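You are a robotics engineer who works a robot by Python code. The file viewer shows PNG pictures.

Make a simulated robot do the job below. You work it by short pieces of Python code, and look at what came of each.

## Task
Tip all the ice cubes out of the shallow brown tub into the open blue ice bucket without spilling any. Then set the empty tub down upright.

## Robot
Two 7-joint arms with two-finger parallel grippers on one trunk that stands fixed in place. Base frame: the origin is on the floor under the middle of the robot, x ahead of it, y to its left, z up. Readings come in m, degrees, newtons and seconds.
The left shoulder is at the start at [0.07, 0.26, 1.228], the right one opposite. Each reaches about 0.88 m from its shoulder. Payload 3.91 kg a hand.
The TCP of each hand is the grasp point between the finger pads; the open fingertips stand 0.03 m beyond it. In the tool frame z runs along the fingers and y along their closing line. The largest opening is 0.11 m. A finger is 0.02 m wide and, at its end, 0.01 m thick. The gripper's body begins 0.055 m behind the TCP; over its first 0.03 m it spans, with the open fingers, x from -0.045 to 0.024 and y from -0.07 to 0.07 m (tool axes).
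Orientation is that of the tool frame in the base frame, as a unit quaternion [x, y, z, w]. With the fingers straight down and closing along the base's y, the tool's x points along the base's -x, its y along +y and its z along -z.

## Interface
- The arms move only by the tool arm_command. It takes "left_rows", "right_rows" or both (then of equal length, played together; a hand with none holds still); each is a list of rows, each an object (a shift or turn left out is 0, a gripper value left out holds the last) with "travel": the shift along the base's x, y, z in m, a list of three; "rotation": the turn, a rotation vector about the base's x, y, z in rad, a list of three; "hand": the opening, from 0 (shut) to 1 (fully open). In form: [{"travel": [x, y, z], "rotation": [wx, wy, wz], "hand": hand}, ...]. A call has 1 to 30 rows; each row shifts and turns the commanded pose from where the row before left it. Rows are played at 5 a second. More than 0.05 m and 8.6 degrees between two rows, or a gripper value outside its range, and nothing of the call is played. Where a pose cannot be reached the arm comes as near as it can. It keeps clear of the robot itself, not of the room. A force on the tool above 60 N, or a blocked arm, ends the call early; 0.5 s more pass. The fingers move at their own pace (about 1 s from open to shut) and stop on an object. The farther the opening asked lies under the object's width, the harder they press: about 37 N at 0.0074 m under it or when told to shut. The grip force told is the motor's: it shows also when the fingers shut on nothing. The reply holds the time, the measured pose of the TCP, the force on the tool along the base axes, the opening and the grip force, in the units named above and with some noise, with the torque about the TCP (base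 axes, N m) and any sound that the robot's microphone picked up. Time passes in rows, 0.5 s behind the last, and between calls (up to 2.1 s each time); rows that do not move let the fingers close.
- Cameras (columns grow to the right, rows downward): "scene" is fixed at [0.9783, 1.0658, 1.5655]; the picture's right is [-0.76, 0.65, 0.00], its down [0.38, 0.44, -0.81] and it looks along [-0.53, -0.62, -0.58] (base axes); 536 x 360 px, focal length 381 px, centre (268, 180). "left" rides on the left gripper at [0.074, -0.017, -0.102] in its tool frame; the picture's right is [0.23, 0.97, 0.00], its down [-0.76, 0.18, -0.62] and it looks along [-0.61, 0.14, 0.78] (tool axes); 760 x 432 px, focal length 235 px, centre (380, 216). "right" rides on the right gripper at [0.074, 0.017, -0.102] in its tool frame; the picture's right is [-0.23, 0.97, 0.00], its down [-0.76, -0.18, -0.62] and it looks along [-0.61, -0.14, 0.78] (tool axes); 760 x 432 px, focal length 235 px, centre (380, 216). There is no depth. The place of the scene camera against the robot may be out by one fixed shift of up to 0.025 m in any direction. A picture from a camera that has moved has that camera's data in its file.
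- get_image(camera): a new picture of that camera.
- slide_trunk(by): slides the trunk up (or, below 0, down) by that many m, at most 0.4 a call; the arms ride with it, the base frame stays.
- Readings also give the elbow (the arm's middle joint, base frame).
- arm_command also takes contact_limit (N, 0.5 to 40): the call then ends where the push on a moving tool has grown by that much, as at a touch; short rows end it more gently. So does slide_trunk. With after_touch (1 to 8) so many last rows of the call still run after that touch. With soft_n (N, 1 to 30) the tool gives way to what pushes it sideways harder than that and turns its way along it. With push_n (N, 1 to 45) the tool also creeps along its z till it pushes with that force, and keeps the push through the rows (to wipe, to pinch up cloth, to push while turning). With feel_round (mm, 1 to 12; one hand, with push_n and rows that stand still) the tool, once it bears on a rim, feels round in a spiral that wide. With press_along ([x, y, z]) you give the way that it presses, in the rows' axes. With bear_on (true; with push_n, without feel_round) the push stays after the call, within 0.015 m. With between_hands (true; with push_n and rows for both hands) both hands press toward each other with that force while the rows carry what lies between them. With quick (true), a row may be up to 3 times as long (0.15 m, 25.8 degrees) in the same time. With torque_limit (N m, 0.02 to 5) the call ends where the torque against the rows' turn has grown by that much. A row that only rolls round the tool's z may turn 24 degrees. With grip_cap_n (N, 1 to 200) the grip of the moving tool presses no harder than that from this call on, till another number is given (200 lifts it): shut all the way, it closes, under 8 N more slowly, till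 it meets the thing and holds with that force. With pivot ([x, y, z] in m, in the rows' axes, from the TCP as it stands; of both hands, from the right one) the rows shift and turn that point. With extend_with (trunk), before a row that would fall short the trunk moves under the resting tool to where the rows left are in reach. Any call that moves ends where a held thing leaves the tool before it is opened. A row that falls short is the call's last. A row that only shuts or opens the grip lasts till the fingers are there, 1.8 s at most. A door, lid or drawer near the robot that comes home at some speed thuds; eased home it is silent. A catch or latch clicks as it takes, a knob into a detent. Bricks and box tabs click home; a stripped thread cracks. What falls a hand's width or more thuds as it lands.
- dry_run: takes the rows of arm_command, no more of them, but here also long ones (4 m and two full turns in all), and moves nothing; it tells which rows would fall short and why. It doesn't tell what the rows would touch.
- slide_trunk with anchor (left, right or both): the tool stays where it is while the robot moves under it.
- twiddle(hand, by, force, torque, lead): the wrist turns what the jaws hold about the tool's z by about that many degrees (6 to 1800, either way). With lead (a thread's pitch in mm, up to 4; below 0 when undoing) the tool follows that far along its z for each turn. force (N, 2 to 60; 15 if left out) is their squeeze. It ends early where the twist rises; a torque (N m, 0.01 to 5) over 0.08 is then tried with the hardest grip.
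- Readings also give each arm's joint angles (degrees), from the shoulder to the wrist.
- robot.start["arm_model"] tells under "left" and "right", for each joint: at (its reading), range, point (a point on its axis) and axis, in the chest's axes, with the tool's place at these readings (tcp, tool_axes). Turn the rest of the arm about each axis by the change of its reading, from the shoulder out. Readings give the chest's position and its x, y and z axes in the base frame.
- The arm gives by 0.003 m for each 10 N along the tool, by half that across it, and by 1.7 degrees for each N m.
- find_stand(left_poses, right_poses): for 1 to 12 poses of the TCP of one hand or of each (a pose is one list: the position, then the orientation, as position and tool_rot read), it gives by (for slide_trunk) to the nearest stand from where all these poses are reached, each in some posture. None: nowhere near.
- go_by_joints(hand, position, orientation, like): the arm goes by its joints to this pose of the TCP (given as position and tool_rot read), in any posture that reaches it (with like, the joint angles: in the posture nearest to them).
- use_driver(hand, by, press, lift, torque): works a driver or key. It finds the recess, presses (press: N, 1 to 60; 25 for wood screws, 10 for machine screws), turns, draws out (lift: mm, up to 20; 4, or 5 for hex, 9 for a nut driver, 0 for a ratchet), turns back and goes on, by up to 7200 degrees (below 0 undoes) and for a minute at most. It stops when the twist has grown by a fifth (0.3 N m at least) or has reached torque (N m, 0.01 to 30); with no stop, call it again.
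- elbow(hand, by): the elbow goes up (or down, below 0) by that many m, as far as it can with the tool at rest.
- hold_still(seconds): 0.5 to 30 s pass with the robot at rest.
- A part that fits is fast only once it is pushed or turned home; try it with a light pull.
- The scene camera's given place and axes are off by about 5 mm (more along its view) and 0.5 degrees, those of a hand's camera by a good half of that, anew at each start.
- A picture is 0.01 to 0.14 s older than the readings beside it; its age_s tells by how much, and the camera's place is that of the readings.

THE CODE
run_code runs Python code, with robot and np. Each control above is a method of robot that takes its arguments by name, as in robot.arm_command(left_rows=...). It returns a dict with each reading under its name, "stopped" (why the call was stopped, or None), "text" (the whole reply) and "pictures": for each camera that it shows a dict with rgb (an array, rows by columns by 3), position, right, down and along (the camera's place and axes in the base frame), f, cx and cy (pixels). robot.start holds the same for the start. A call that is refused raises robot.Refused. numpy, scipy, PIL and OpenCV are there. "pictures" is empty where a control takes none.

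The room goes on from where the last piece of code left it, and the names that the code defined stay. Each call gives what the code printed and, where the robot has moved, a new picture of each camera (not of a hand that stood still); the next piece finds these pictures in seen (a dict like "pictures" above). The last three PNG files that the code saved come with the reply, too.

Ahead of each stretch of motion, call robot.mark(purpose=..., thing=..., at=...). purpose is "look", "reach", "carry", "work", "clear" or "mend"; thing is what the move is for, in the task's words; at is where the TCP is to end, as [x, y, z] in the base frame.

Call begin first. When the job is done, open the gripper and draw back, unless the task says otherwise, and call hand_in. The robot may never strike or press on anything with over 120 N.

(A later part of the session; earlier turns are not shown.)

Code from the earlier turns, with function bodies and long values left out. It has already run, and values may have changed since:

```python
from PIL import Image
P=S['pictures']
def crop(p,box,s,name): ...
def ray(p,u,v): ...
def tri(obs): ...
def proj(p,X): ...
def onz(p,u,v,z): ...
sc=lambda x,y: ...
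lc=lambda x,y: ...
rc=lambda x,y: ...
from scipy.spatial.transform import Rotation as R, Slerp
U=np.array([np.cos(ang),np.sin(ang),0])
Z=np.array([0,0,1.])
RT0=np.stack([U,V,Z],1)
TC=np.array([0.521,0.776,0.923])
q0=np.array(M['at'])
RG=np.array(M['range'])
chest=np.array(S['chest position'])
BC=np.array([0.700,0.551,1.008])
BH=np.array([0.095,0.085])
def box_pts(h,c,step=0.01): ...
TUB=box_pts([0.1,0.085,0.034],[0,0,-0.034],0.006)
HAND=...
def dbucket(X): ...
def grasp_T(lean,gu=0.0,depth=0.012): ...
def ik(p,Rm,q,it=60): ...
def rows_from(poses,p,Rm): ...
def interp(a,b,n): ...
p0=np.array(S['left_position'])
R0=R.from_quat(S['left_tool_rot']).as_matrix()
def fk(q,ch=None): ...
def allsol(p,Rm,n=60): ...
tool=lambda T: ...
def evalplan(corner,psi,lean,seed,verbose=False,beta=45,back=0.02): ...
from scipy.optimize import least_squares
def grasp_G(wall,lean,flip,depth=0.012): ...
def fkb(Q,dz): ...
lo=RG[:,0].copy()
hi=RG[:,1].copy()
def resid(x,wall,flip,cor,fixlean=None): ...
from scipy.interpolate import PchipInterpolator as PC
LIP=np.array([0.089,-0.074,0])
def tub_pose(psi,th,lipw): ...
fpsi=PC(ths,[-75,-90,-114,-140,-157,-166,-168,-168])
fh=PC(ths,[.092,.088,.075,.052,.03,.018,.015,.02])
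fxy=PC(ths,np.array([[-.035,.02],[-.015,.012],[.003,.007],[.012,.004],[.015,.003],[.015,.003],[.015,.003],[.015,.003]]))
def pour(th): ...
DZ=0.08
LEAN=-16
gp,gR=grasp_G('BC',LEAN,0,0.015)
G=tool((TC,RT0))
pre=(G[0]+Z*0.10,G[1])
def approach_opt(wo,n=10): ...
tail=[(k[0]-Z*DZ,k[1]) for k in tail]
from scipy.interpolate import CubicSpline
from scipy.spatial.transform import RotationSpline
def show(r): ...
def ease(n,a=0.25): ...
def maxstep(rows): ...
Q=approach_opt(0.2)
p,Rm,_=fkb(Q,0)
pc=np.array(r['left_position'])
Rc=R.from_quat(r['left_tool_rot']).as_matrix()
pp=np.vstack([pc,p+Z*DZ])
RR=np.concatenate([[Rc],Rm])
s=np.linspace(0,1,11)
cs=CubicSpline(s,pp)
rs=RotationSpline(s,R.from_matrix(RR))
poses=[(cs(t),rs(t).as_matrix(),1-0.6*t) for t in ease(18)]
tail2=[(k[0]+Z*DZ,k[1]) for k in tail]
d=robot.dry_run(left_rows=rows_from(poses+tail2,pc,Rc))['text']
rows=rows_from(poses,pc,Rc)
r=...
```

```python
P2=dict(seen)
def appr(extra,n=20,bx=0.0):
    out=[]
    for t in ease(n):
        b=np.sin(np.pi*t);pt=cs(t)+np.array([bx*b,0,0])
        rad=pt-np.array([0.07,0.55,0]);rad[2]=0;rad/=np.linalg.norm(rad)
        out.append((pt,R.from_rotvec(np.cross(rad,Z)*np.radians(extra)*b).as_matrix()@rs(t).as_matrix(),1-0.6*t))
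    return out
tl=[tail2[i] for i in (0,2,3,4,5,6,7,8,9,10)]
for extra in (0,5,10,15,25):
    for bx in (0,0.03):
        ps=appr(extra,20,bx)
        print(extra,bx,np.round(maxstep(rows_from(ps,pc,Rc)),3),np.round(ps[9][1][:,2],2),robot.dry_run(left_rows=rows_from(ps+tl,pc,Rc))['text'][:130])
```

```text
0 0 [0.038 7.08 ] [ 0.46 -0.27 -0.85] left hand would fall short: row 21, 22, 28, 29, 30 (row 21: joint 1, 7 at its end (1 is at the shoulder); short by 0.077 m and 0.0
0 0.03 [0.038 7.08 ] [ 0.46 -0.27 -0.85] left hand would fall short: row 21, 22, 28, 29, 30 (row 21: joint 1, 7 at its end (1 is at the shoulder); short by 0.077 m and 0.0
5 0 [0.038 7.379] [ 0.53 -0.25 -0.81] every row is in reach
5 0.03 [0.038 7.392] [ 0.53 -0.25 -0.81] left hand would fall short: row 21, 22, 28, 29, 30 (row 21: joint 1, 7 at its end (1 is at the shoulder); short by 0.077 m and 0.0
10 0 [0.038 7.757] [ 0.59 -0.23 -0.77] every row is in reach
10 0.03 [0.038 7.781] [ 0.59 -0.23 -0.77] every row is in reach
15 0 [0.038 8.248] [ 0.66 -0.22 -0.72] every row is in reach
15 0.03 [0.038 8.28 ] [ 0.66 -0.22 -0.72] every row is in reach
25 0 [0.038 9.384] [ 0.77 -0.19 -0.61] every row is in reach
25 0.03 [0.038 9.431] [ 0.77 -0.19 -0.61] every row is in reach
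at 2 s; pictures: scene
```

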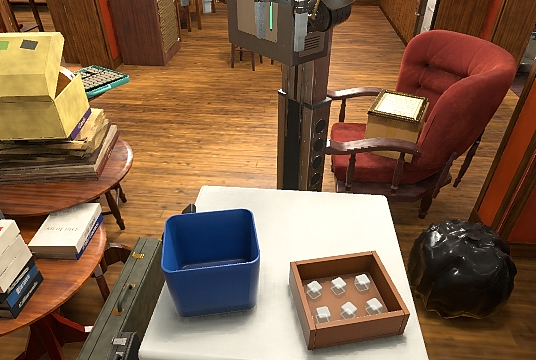

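```python
ps=appr(18,22,0);rows=rows_from(ps,pc,Rc);print(maxstep(rows))
d=robot.dry_run(left_rows=rows_from(ps+[tail2[i] for i in (0,2,3,5,6,7,9,10)],pc,Rc))['text'];print(d)
if d.startswith('every'):
    robot.mark(purpose='reach',thing='shallow brown tub',at=G[0].tolist())
    r=robot.arm_command(left_rows=rows);show(r);print(pre[0],R.from_matrix(pre[1]).as_quat())
```

```text
(np.float64(0.03462263125522408), np.float64(8.175859962129595))
every row is in reach
{'stopped': None, 't': 6.3, 'left_position': [0.4389, 0.8233, 1.0078], 'left_tool_rot': [-0.493, 0.859, 0.069, 0.12], 'left_wrist_force': [0.5, -0.2, -0.5], 'left_ft_torque': [0.01, 0.01, 0.01], 'left_grip_width': 0.044, 'left_grasp_force': 0.0, 'left_joint angles': [69.5, 68.7, -55.8, 29.6, -74.9, -21.2, 103.4], 'left_elbow': [0.229, 0.6024, 1.2694], "left joints allow a turn about the tool's z of": [310.0, -80.0], 'chest position': [0.0014, -0.0008, 1.3084]}
["left joints allow a turn about the tool's z of: [310.0, -80.0]"]
[0.4391606 0.82325   1.008    ] [-0.49513403  0.8575973   0.06958655  0.12052744]
at 6 s; pictures: scene, left
```

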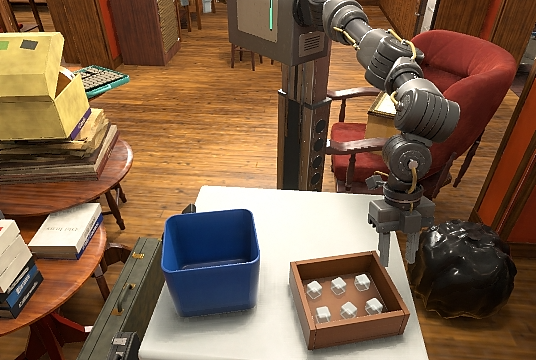

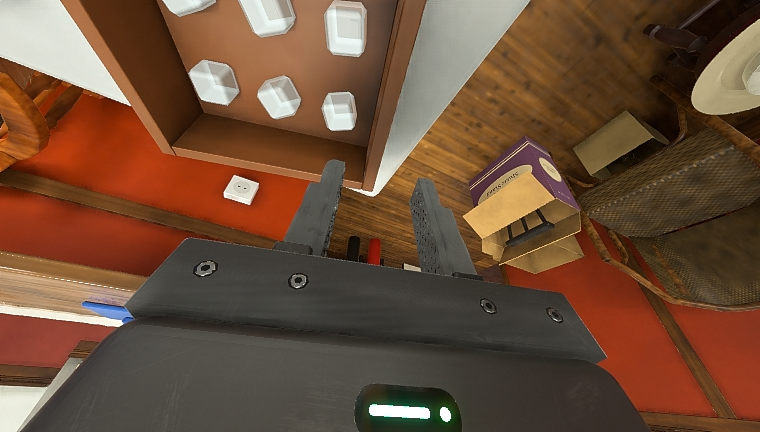

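```python
from PIL import ImageDraw
P3=dict(seen)
def overlay(p,T,box,s,name,extra=()):
    im=Image.fromarray(p['rgb']).crop(box);im=im.resize((im.width*s,im.height*s),Image.BICUBIC);d=ImageDraw.Draw(im)
    def line(a,b,c):
        X=np.linspace(a,b,40);ok=(X-np.array(p['position']))@np.array(p['along'])>0.01
        for x,y in (proj(p,X[ok])-box[:2])*s:d.ellipse((x-1,y-1,x+1,y+1),fill=c)
    for hx,hy,z,c in((.1,.085,0,'lime'),(.089,.074,0,'cyan'),(.089,.074,-.057,'yellow')):
        C=np.array([[hx,hy,z],[hx,-hy,z],[-hx,-hy,z],[-hx,hy,z]])@T[1].T+T[0]
        for i in range(4):line(C[i],C[(i+1)%4],c)
    for a,b in extra:line(a,b,'red')
    im.save(name)
overlay(P3['left'],(TC,RT0),(60,0,460,220),4,'a.png')
crop(P3['left'],(60,0,460,220),4,'b.png')
```

```text
at 6 s; pictures: a.png, b.png
```

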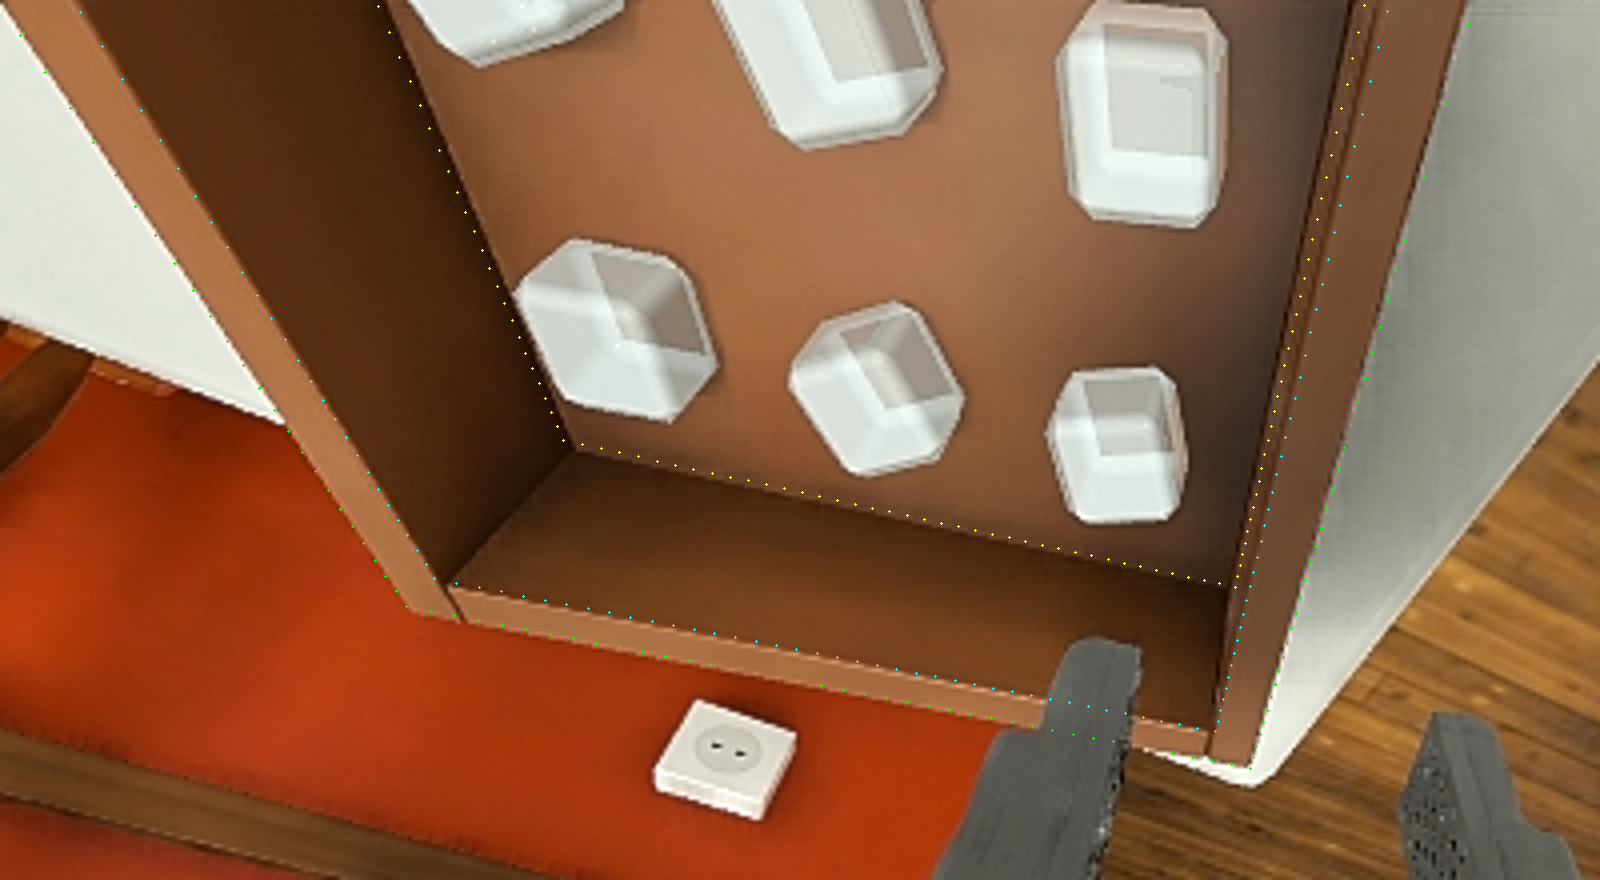

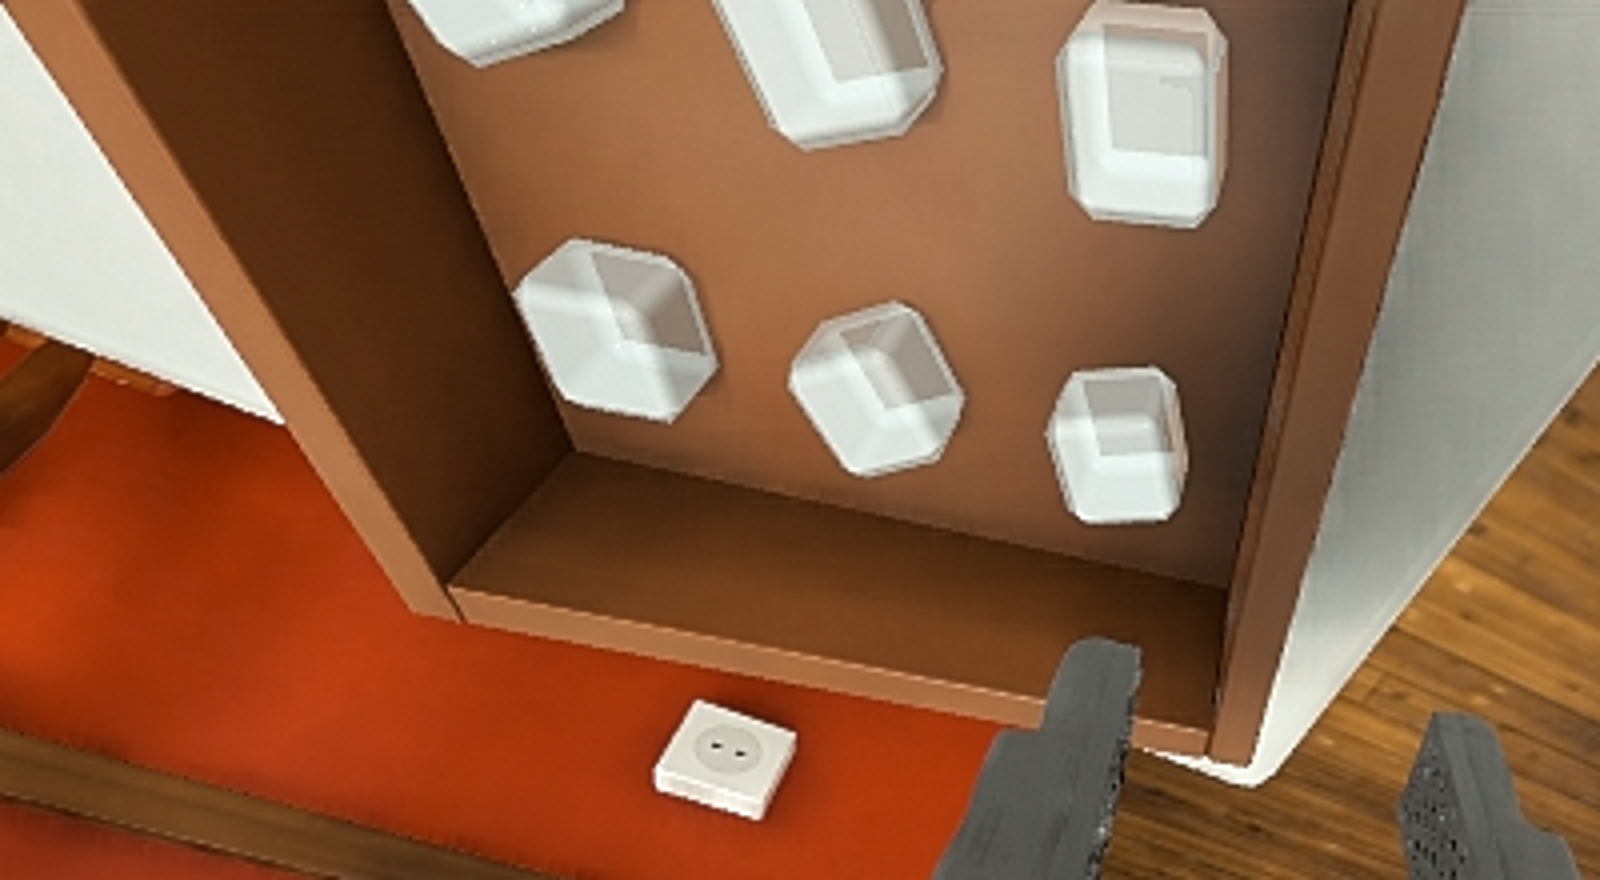

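```python
l3=lambda x,y:(P3['left'],60+x/4,y/4)
for q in [(1467,5),(1252,763),(1377,5),(1212,733),(410,608),(447,585)]:print(np.round(RT0.T@(onz(*l3(*q),0.923)-TC),4))
TC=TC+U*0.001
G=tool((TC,RT0))
cur=pre
ps=[(pre[0]+(G[0]-pre[0])*t,pre[1],0.4-0.14*min(1,2.5*t)) for t in ease(8,0.3)]
rows=rows_from(ps,*cur)
d=robot.dry_run(left_rows=rows_from(ps+tail2[1:],*cur))['text'];print(d)
if d.startswith('every'):
    r=robot.arm_command(left_rows=rows);show(r);cur=G
    if r['stopped'] is None and np.linalg.norm(r['left_wrist_force'])<4 and np.linalg.norm(np.array(r['left_position'])-G[0])<0.004:
        r=robot.arm_command(left_rows=[{'hand':0.0}]);show(r)
print(G[0])
```

```text
[-0.0989 -0.0693  0.    ]
[-0.1     0.0829  0.    ]
[-0.0875 -0.0667  0.    ]
[-0.0881  0.0748  0.    ]
[0.0993 0.0852 0.    ]
[0.0871 0.0752 0.    ]
every row is in reach
{'stopped': None, 't': 9.0, 'left_position': [0.4398, 0.8214, 0.9093], 'left_tool_rot': [-0.493, 0.859, 0.07, 0.12], 'left_wrist_force': [0.6, -0.2, 0.9], 'left_ft_torque': [0.02, -0.01, -0.01], 'left_grip_width': 0.0291, 'left_grasp_force': 0.0, 'left_joint angles': [61.3, 58.0, -41.6, 6.3, -59.4, -23.1, 81.7], 'left_elbow': [0.2715, 0.5689, 1.2206], "left joints allow a turn about the tool's z of": [260.0, -90.0], 'chest position': [0.0009, 0.0005, 1.306]}
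["left joints allow a turn about the tool's z of: [260.0, -90.0]"]
{'stopped': None, 't': 10.0, 'left_position': [0.4402, 0.8221, 0.9091], 'left_tool_rot': [-0.495, 0.858, 0.07, 0.12], 'left_wrist_force': [1.3, 2.1, 0.9], 'left_mean force': [0.09, 0.63, 0.1], 'left_ft_torque': [0.04, 0.02, 0.06], 'left_grip_width': 0.0115, 'left_grasp_force': 36.6, 'left_joint angles': [61.1, 58.0, -40.4, 6.0, -58.9, -23.8, 81.1], 'left_elbow': [0.2715, 0.5689, 1.2206], "left joints allow a turn about the tool's z of": [260.0, -90.0], 'chest position': [0.0012, -0.0001, 1.3061]}
["left joints allow a turn about the tool's z of: [260.0, -90.0]"]
[0.44002662 0.82275    0.908     ]
at 10 s; pictures: scene, left
```

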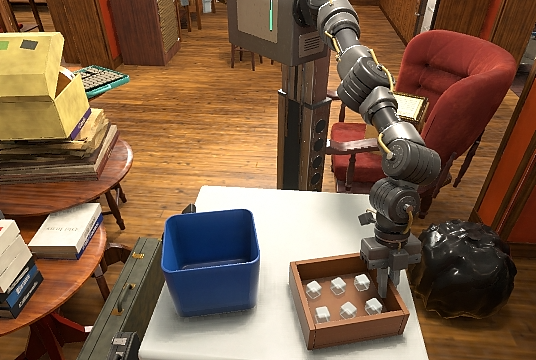

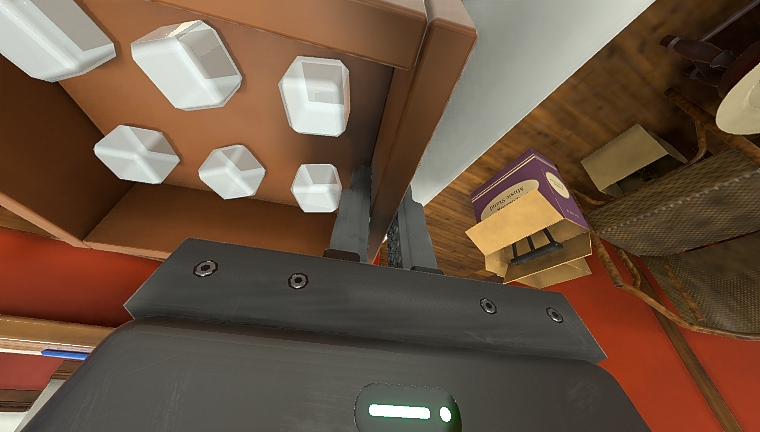

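```python
P4=dict(seen)
ps=[(G[0]+Z*0.04*t,G[1]) for t in ease(5,0.4)]
rest=[tool((TC+Z*h,RT0)) for h in (0.06,0.09,0.12)]+[tool((TC+Z*0.15+U*0.01,RT0)),tool((TC+Z*0.17+U*0.04,RT0))]+[tool(pour(t)) for t in range(0,146,8)]
d=robot.dry_run(left_rows=rows_from(ps+rest,*cur))['text'];print(d)
if d.startswith('every'):
    robot.mark(purpose='carry',thing='shallow brown tub with the ice cubes',at=tool(pour(0))[0].tolist())
    r=robot.arm_command(left_rows=rows_from(ps,*cur));show(r);cur=ps[-1]
```

```text
every row is in reach
{'stopped': None, 't': 12.5, 'left_position': [0.4393, 0.8221, 0.9485], 'left_tool_rot': [-0.494, 0.858, 0.07, 0.122], 'left_wrist_force': [0.9, 0.3, -6.9], 'left_ft_torque': [0.33, 0.46, -0.05], 'left_grip_width': 0.0115, 'left_grasp_force': 37.4, 'left_joint angles': [57.9, 65.1, -42.9, 25.1, -67.9, -24.0, 96.9], 'left_elbow': [0.2336, 0.5924, 1.2321], "left joints allow a turn about the tool's z of": [320.0, -320.0], 'chest position': [0.0017, 0.0011, 1.307]}
["left joints allow a turn about the tool's z of: [320.0, -320.0]"]
at 13 s; pictures: scene, left
```

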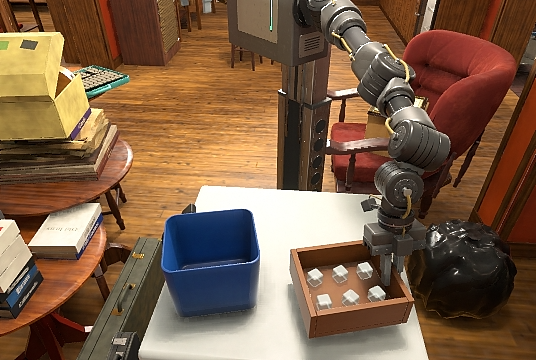

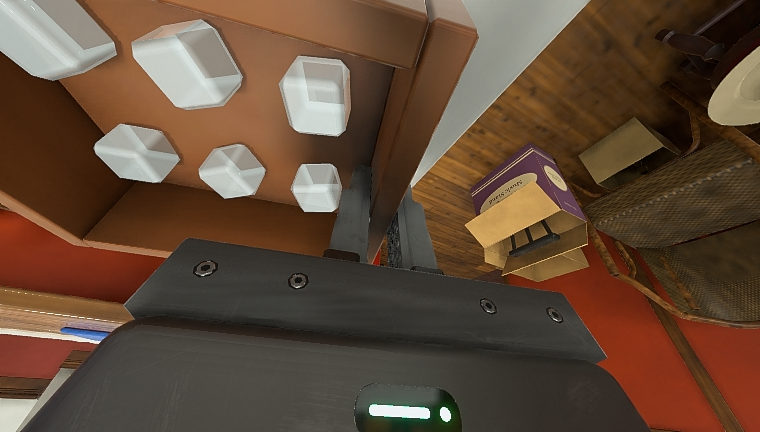

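```python
P5=dict(seen)
def rimlines(z=0):
    pts=[]
    for k,(sx,sy) in enumerate(((1,1),(-1,1),(-1,-1),(1,-1))):
        for a in np.radians(np.linspace(0,90,4)+90*k):pts.append([sx*(BH[0]-.025)+.025*np.cos(a),sy*(BH[1]-.025)+.025*np.sin(a),z])
    pts=np.array(pts)@RT0.T+BC
    return [(pts[i],pts[(i+1)%len(pts)]) for i in range(len(pts))]
overlay(P5['scene'],(TC+Z*.04,RT0),(140,180,440,360),4,'a.png',rimlines())
overlay(P2['left'],(TC,RT0),(330,80,610,290),4,'b.png',rimlines())
overlay(P2['right'],(TC,RT0),(530,20,760,240),4,'c.png',rimlines())
# dense path: lift, swing in, tilt to 60 deg
c0=TC+Z*0.04;c3=pour(0)[0];c1=TC+Z*0.19;c2=TC+Z*0.177+(c3-TC)*np.array([.15,.15,0])
dense=[((1-t)**3*c0+3*(1-t)**2*t*c1+3*(1-t)*t*t*c2+t**3*c3,RT0) for t in np.linspace(0,1,60)]+[pour(t) for t in np.arange(1,61)]
print('clear',min(dbucket(TUB@T[1].T+T[0]) for T in dense))
def timed(dense,v,w,a=0.15):
    K=[tool(T) for T in dense]
    dt=[max(1e-6,np.hypot(np.linalg.norm(b[0]-a_[0])/v,np.degrees(R.from_matrix(b[1]@a_[1].T).magnitude())/w)) for a_,b in zip(K,K[1:])]
    s=np.r_[0,np.cumsum(dt)];n=int(np.ceil(s[-1]/(1-a)))
    sl=Slerp(s,R.from_matrix([k[1] for k in K]));pp=np.array([k[0] for k in K])
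    return [(np.array([np.interp(t,s,pp[:,i]) for i in range(3)]),sl(min(t,s[-1])).as_matrix()) for t in ease(n,a)*s[-1]]
ps=timed(dense,0.028,5.2,0.12);print(len(ps),maxstep(rows_from(ps,*cur)))
print(robot.dry_run(left_rows=rows_from(ps[:30],*cur))['text'])
```

```text
clear 0.023938299660479247
31 (np.float64(0.027461523664187918), np.float64(4.7281373719088045))
every row is in reach
at 13 s; pictures: scene, a.png, b.png, c.png
```

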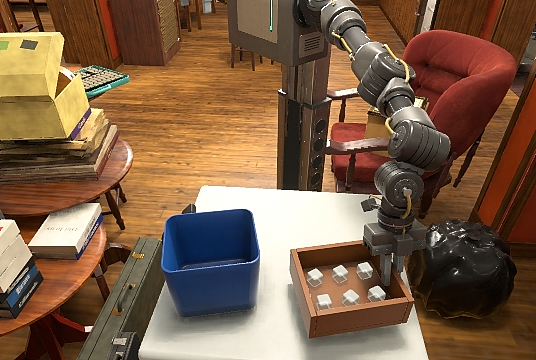

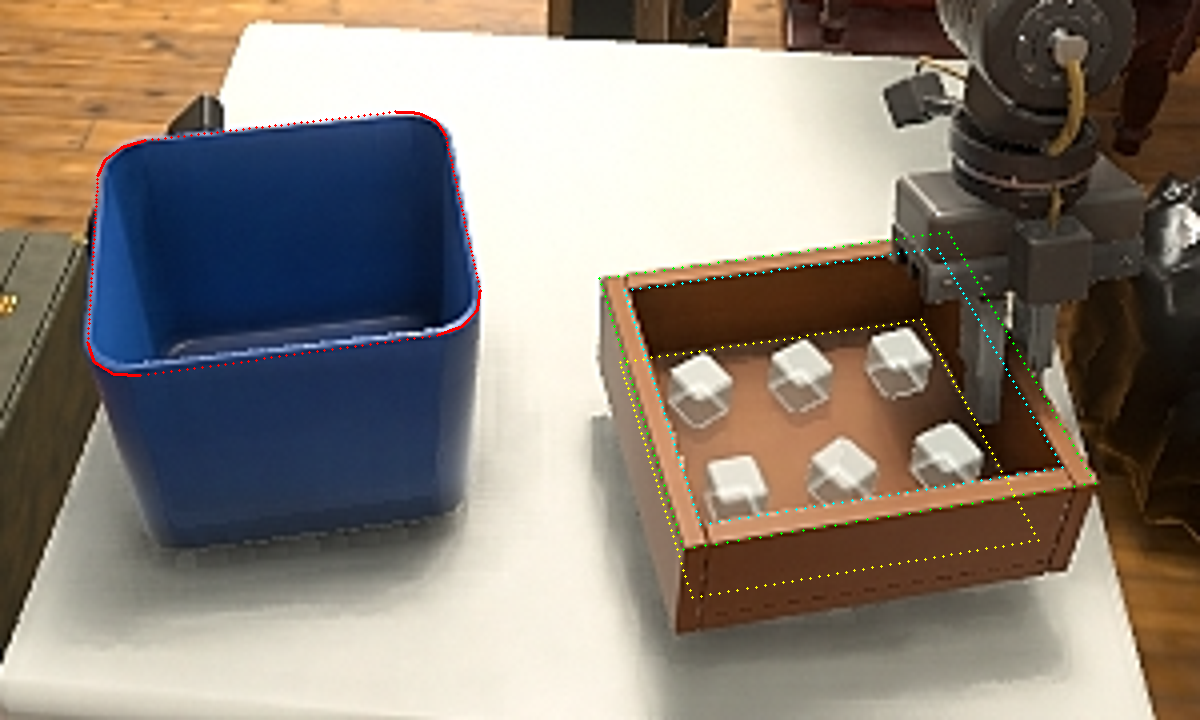

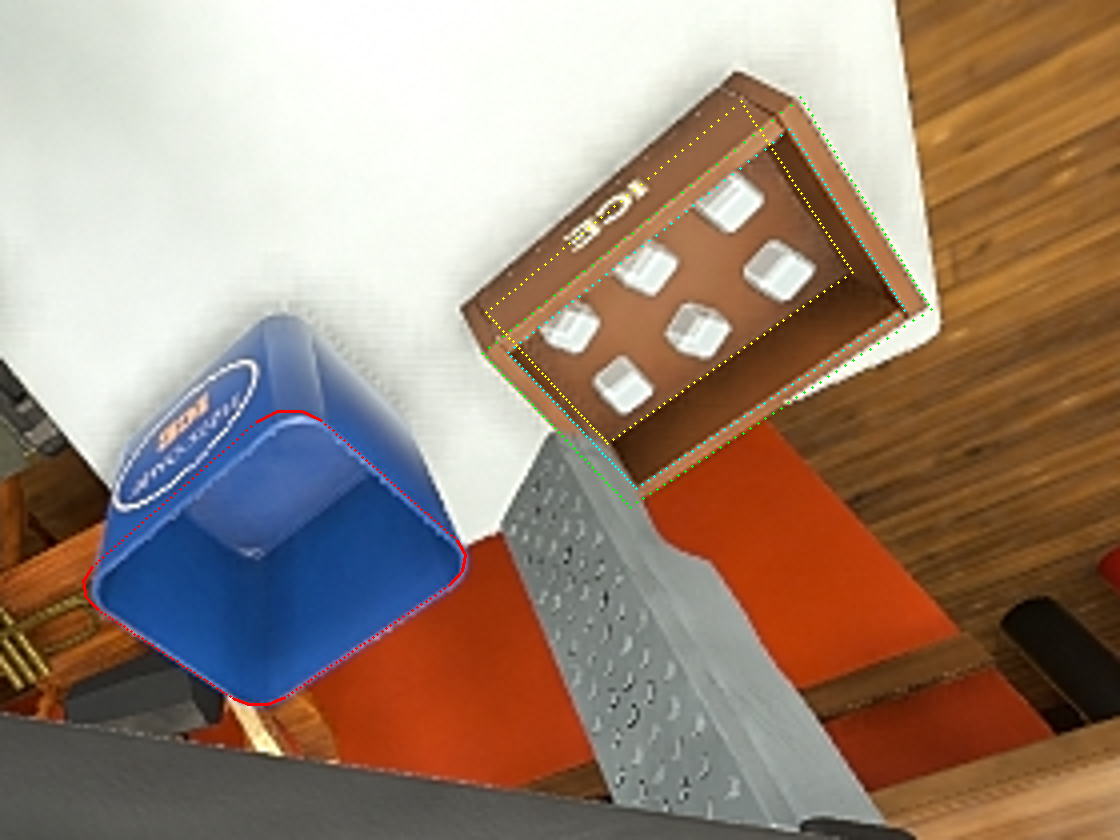

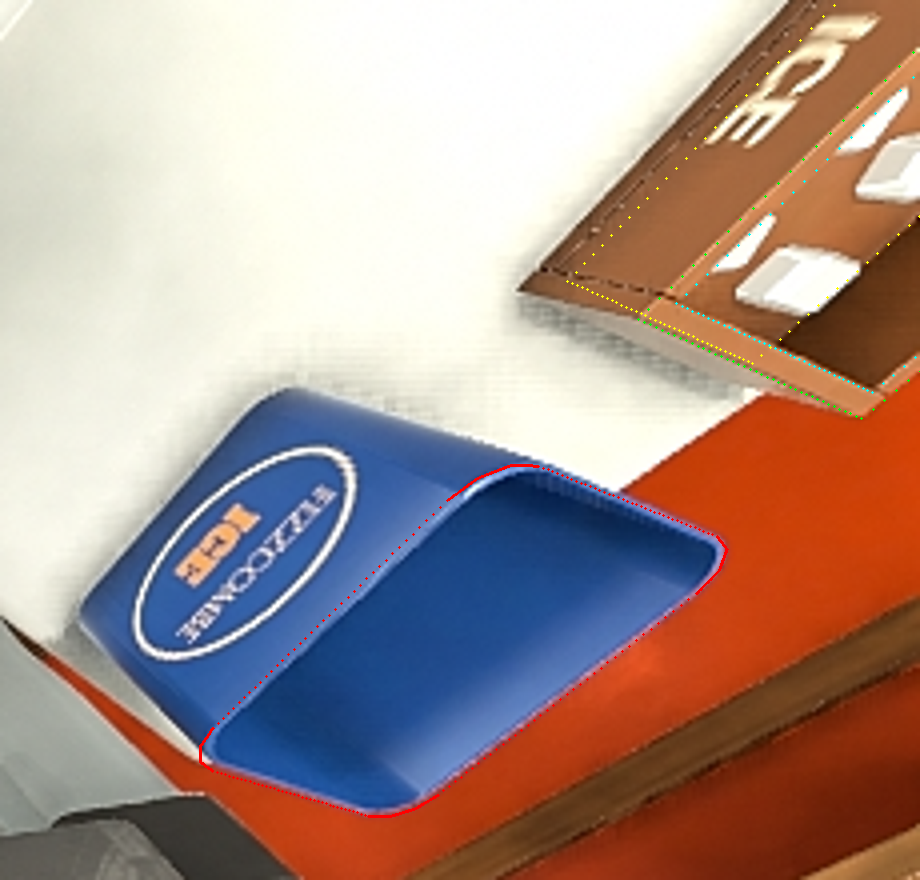

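```python
def err(r,k):
    return np.linalg.norm(np.array(r['left_position'])-k[0]),np.degrees((R.from_quat(r['left_tool_rot'])*R.from_matrix(k[1]).inv()).magnitude())
def tubT(r):
    Rt=R.from_quat(r['left_tool_rot']).as_matrix()@gR.T;return np.array(r['left_position'])-Rt@gp,Rt
pa=timed(dense[:60],0.028,5,0.3);pb=timed(dense[59:],0.03,5,0.15);print(len(pa),len(pb))
r=robot.arm_command(left_rows=rows_from(pa,*cur));show(r);cur=pa[-1];print(err(r,cur))
d=robot.dry_run(left_rows=rows_from(pb+[tool(pour(t)) for t in range(70,146,12)],*cur))['text'];print(d)
if r['stopped'] is None and err(r,cur)[0]<0.006 and err(r,cur)[1]<2 and d.startswith('every'):
    robot.mark(purpose='work',thing='tip the ice cubes into the blue ice bucket',at=tool(pour(125))[0].tolist())
    r=robot.arm_command(left_rows=rows_from(pb,*cur));show(r);cur=pb[-1];print(err(r,cur))
T=tubT(r);print('lip',T[0]+T[1]@LIP,dbucket(TUB@T[1].T+T[0]))
overlay(robot.get_image(camera='scene')['pictures']['scene'],T,(100,80,400,340),4,'a.png',rimlines())
crop(robot.get_image(camera='right')['pictures']['right'],(500,60,760,330),4,'b.png')
```

```text
13 22
{'stopped': None, 't': 16.0, 'left_position': [0.5434, 0.7264, 1.0869], 'left_tool_rot': [-0.494, 0.858, 0.07, 0.122], 'left_wrist_force': [-1.1, -0.5, -6.7], 'left_ft_torque': [0.31, 0.5, -0.04], 'left_grip_width': 0.0115, 'left_grasp_force': 37.3, 'left_joint angles': [95.5, 58.6, -90.2, 38.6, -82.5, -12.0, 128.5], 'left_elbow': [0.2912, 0.5681, 1.3243], "left joints allow a turn about the tool's z of": [320.0, -40.0], 'chest position': [0.0013, 0.0001, 1.3043]}
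["left joints allow a turn about the tool's z of: [320.0, -40.0]"]
(np.float64(0.001974748974436374), np.float64(0.22301343047818395))
every row is in reach
{'stopped': None, 't': 21.6, 'left_position': [0.7161, 0.6841, 1.222], 'left_tool_rot': [0.012, 0.808, 0.373, 0.456], 'left_wrist_force': [-0.3, 0.0, -6.2], 'left_ft_torque': [0.29, 0.28, 0.03], 'left_grip_width': 0.0115, 'left_grasp_force': 37.2, 'left_joint angles': [104.6, 60.8, -112.6, 71.0, -26.5, -40.0, 80.1], 'left_elbow': [0.2758, 0.5777, 1.3425], "left joints allow a turn about the tool's z of": [270.0, -360.0], 'chest position': [0.0021, 0.0008, 1.3052]}
["left joints allow a turn about the tool's z of: [270.0, -360.0]"]
(np.float64(0.002193095358282945), np.float64(0.38942507503962537))
lip [0.70987533 0.55519483 1.07127521] 0.027092913548988094
at 22 s; pictures: scene, left, a.png, b.png
```

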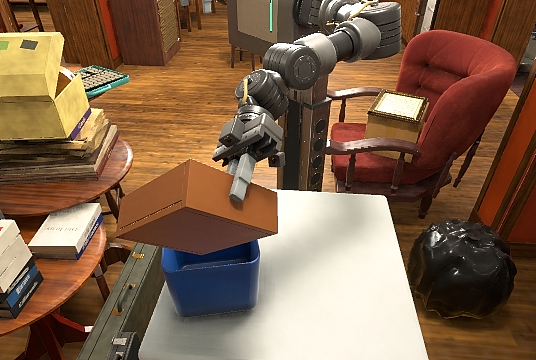

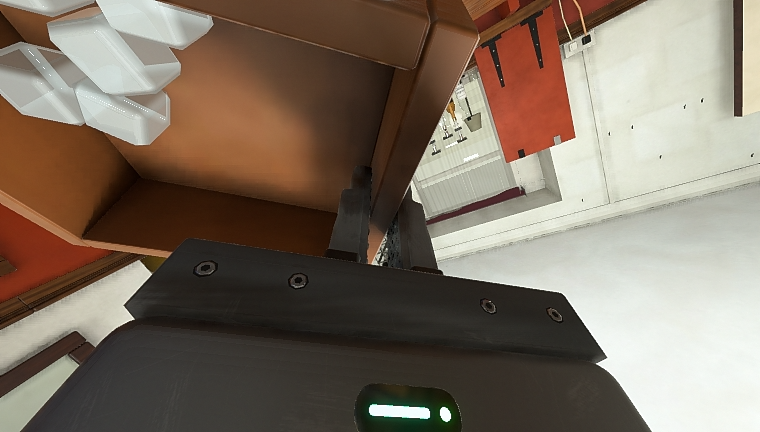

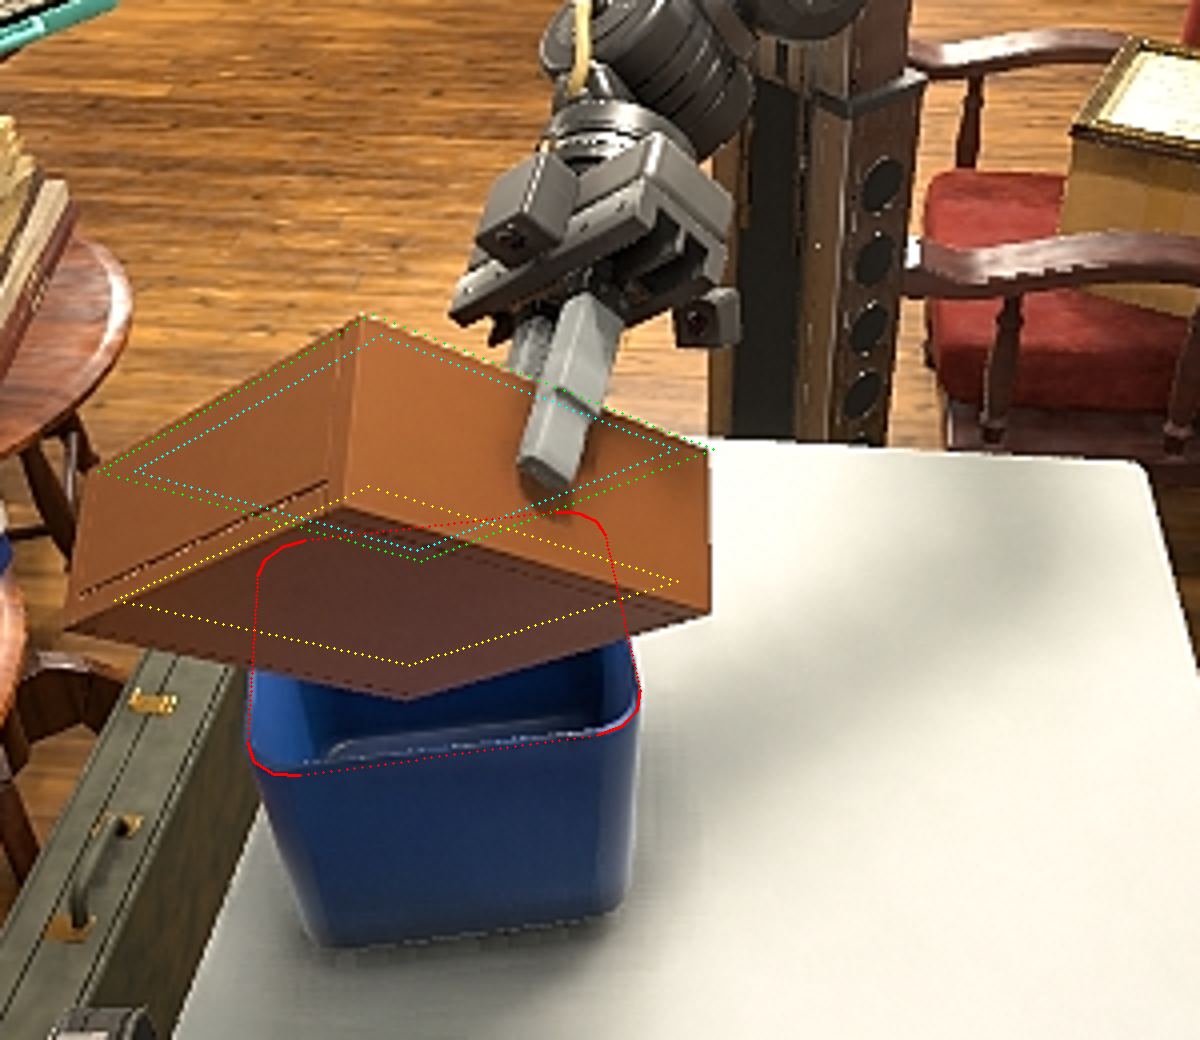

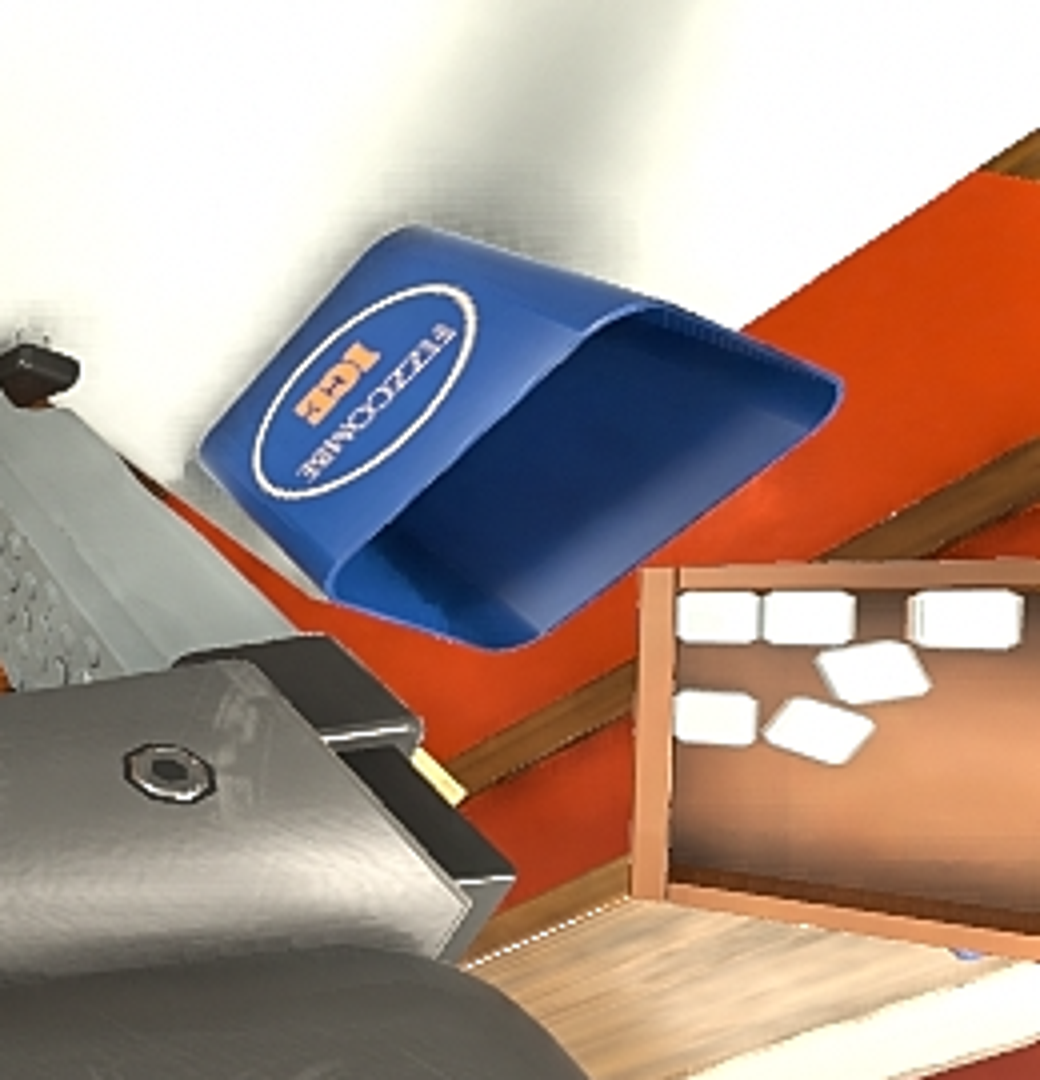

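```python
pr=robot.get_image(camera='right')['pictures']['right']
cub=[]
for x,y in [(718,617),(810,617),(965,620),(873,672),(715,718),(818,732)]:
    o,d=ray(pr,500+x/4,60+y/4);ol=T[1].T@(o-T[0]);dl=T[1].T@d;cub.append(ol+dl*(-0.04-ol[2])/dl[2])
cub=np.array(cub);print(np.round(cub,3))
def inside(X):
    L=(X-BC)@RT0;q=np.abs(L[:,:2])-(BH-0.025)
    return -(np.linalg.norm(np.maximum(q,0),axis=1)+np.minimum(q.max(1),0)-0.025)-0.005
old=pour;h60=float(fh(60));xy60=fxy(60).copy();fpsi_old=fpsi
def make(back,side):
    dw=np.array([np.cos(np.radians(-168)),np.sin(np.radians(-168))]);e=-dw*back+np.array([-dw[1],dw[0]])*side
    gh=PC([60,70,80,90,100,110,120,135,150],[h60,.053,.042,.031,.020,.010,.002,0.0,.005])
    gx=PC([60,75,90,100,150],np.array([xy60,xy60*.55+e*.45,xy60*.1+e*.9,e,e]))
    return lambda th:tub_pose(float(fpsi(th)),th,BC+np.r_[gx(th),gh(th)])
for back in (0.015,0.03,0.04,0.05):
  for side in (-0.006,0,0.006):
    f=make(back,side);m={}
    for sp in (0,0.3,0.6):
        mm=1
        for th in (90,100,110,120,130):
            Tt=f(th);X=(cub*[1,1,0])@Tt[1].T+Tt[0];v=Tt[1][:,2]*sp
            hh=np.maximum(X[:,2]-BC[2],0);tt=(v[2]+np.sqrt(v[2]**2+2*9.81*hh))/9.81
            mm=min(mm,inside(X+tt[:,None]*v).min())
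        m[sp]=round(mm,3)
    print(back,side,m,'clear',[round(dbucket(TUB@f(t)[1].T+f(t)[0]),3) for t in range(60,151,10)])
```

```text
[[ 0.074 -0.059 -0.04 ]
 [ 0.046 -0.059 -0.04 ]
 [ 0.005 -0.058 -0.04 ]
 [ 0.028 -0.033 -0.04 ]
 [ 0.074 -0.007 -0.04 ]
 [ 0.043 -0.003 -0.04 ]]
0.015 -0.006 {0: np.float64(0.031), 0.3: np.float64(0.016), 0.6: np.float64(0.003)} clear [np.float64(0.026), np.float64(0.022), np.float64(0.02), np.float64(0.02), np.float64(0.022), np.float64(0.026), np.float64(0.031), np.float64(0.039), np.float64(0.039), np.float64(0.034)]
0.015 0 {0: np.float64(0.035), 0.3: np.float64(0.02), 0.6: np.float64(0.004)} clear [np.float64(0.026), np.float64(0.023), np.float64(0.021), np.float64(0.023), np.float64(0.026), np.float64(0.03), np.float64(0.034), np.float64(0.043), np.float64(0.037), np.float64(0.033)]
0.015 0.006 {0: np.float64(0.034), 0.3: np.float64(0.022), 0.6: np.float64(-0.001)} clear [np.float64(0.026), np.float64(0.024), np.float64(0.023), np.float64(0.026), np.float64(0.029), np.float64(0.032), np.float64(0.035), np.float64(0.041), np.float64(0.035), np.float64(0.031)]
0.03 -0.006 {0: np.float64(0.028), 0.3: np.float64(0.027), 0.6: np.float64(0.014)} clear [np.float64(0.026), np.float64(0.02), np.float64(0.016), np.float64(0.016), np.float64(0.017), np.float64(0.02), np.float64(0.025), np.float64(0.032), np.float64(0.038), np.float64(0.038)]
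0.03 0 {0: np.float64(0.032), 0.3: np.float64(0.031), 0.6: np.float64(0.013)} clear [np.float64(0.026), np.float64(0.02), np.float64(0.017), np.float64(0.017), np.float64(0.019), np.float64(0.022), np.float64(0.027), np.float64(0.035), np.float64(0.041), np.float64(0.036)]
0.03 0.006 {0: np.float64(0.036), 0.3: np.float64(0.032), 0.6: np.float64(0.009)} clear [np.float64(0.026), np.float64(0.021), np.float64(0.019), np.float64(0.019), np.float64(0.021), np.float64(0.023), np.float64(0.027), np.float64(0.035), np.float64(0.039), np.float64(0.035)]
0.04 -0.006 {0: np.float64(0.022), 0.3: np.float64(0.035), 0.6: np.float64(0.022)} clear [np.float64(0.026), np.float64(0.018), np.float64(0.015), np.float64(0.015), np.float64(0.016), np.float64(0.017), np.float64(0.02), np.float64(0.026), np.float64(0.032), np.float64(0.037)]
0.04 0 {0: np.float64(0.026), 0.3: np.float64(0.039), 0.6: np.float64(0.019)} clear [np.float64(0.026), np.float64(0.019), np.float64(0.016), np.float64(0.016), np.float64(0.017), np.float64(0.019), np.float64(0.023), np.float64(0.03), np.float64(0.036), np.float64(0.039)]
0.04 0.006 {0: np.float64(0.03), 0.3: np.float64(0.038), 0.6: np.float64(0.015)} clear [np.float64(0.026), np.float64(0.02), np.float64(0.017), np.float64(0.016), np.float64(0.017), np.float64(0.019), np.float64(0.022), np.float64(0.03), np.float64(0.036), np.float64(0.037)]
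0.05 -0.006 {0: np.float64(0.016), 0.3: np.float64(0.042), 0.6: np.float64(0.029)} clear [np.float64(0.026), np.float64(0.017), np.float64(0.015), np.float64(0.015), np.float64(0.014), np.float64(0.014), np.float64(0.016), np.float64(0.021), np.float64(0.026), np.float64(0.031)]
0.05 0 {0: np.float64(0.02), 0.3: np.float64(0.046), 0.6: np.float64(0.025)} clear [np.float64(0.026), np.float64(0.018), np.float64(0.015), np.float64(0.015), np.float64(0.015), np.float64(0.015), np.float64(0.018), np.float64(0.025), np.float64(0.03), np.float64(0.035)]
0.05 0.006 {0: np.float64(0.023), 0.3: np.float64(0.045), 0.6: np.float64(0.021)} clear [np.float64(0.026), np.float64(0.019), np.float64(0.015), np.float64(0.015), np.float64(0.015), np.float64(0.015), np.float64(0.018), np.float64(0.024), np.float64(0.03), np.float64(0.036)]
at 22 s; pictures: none, as the robot has not moved
```

```python
pour2=make(0.036,0.003)
steps=np.r_[1,2,np.full(8,2.8),2.4,2.1,np.full(16,1.8),1.0,0.3];tt=60+np.cumsum(steps)*60/steps.sum()
ps=[tool(pour2(t)) for t in tt];rows=rows_from(ps,*cur);print(len(rows),maxstep(rows),min(dbucket(HAND@k[1].T+k[0]) for k in ps))
d=robot.dry_run(left_rows=rows)['text'];print(d,'|',robot.dry_run(left_rows=rows_from([tool(pour2(t)) for t in range(64,149,4)],*cur))['text'])
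if d.startswith('every'):
    robot.mark(purpose='work',thing='tip the ice cubes into the blue ice bucket',at=ps[-1][0].tolist())
    r=robot.arm_command(left_rows=rows);show(r);cur=ps[-1];print(err(r,cur))
    T=tubT(r);print('lip',T[0]+T[1]@LIP,dbucket(TUB@T[1].T+T[0]))
    overlay(robot.get_image(camera='scene')['pictures']['scene'],T,(80,80,440,360),4,'a.png',rimlines())
    crop(robot.get_image(camera='right')['pictures']['right'],(500,60,760,330),4,'b.png')
```

```text
30 (np.float64(0.006925784636522432), np.float64(4.008217278079298)) 0.03843572587313751
every row is in reach | every row is in reach
{'stopped': None, 't': 28.1, 'left_position': [0.6438, 0.6119, 1.1768], 'left_tool_rot': [0.195, 0.37, 0.393, 0.819], 'left_wrist_force': [0.0, -0.6, -5.3], 'left_ft_torque': [0.26, 0.41, 0.0], 'left_grip_width': 0.0115, 'left_grasp_force': 37.2, 'left_joint angles': [53.1, 51.8, -97.7, 38.9, 83.0, -1.6, 51.5], 'left_elbow': [0.2729, 0.5389, 1.147], "left joints allow a turn about the tool's z of": [220.0, -250.0], 'chest position': [0.0008, 0.0006, 1.3074]}
["left joints allow a turn about the tool's z of: [220.0, -250.0]", 'heard: thud, thud, thud, thud']
(np.float64(0.0030099644172317894), np.float64(0.18681872725631427))
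lip [0.73696444 0.55281389 1.01186829] 0.025827608243077158
at 28 s; pictures: scene, left, a.png, b.png
```

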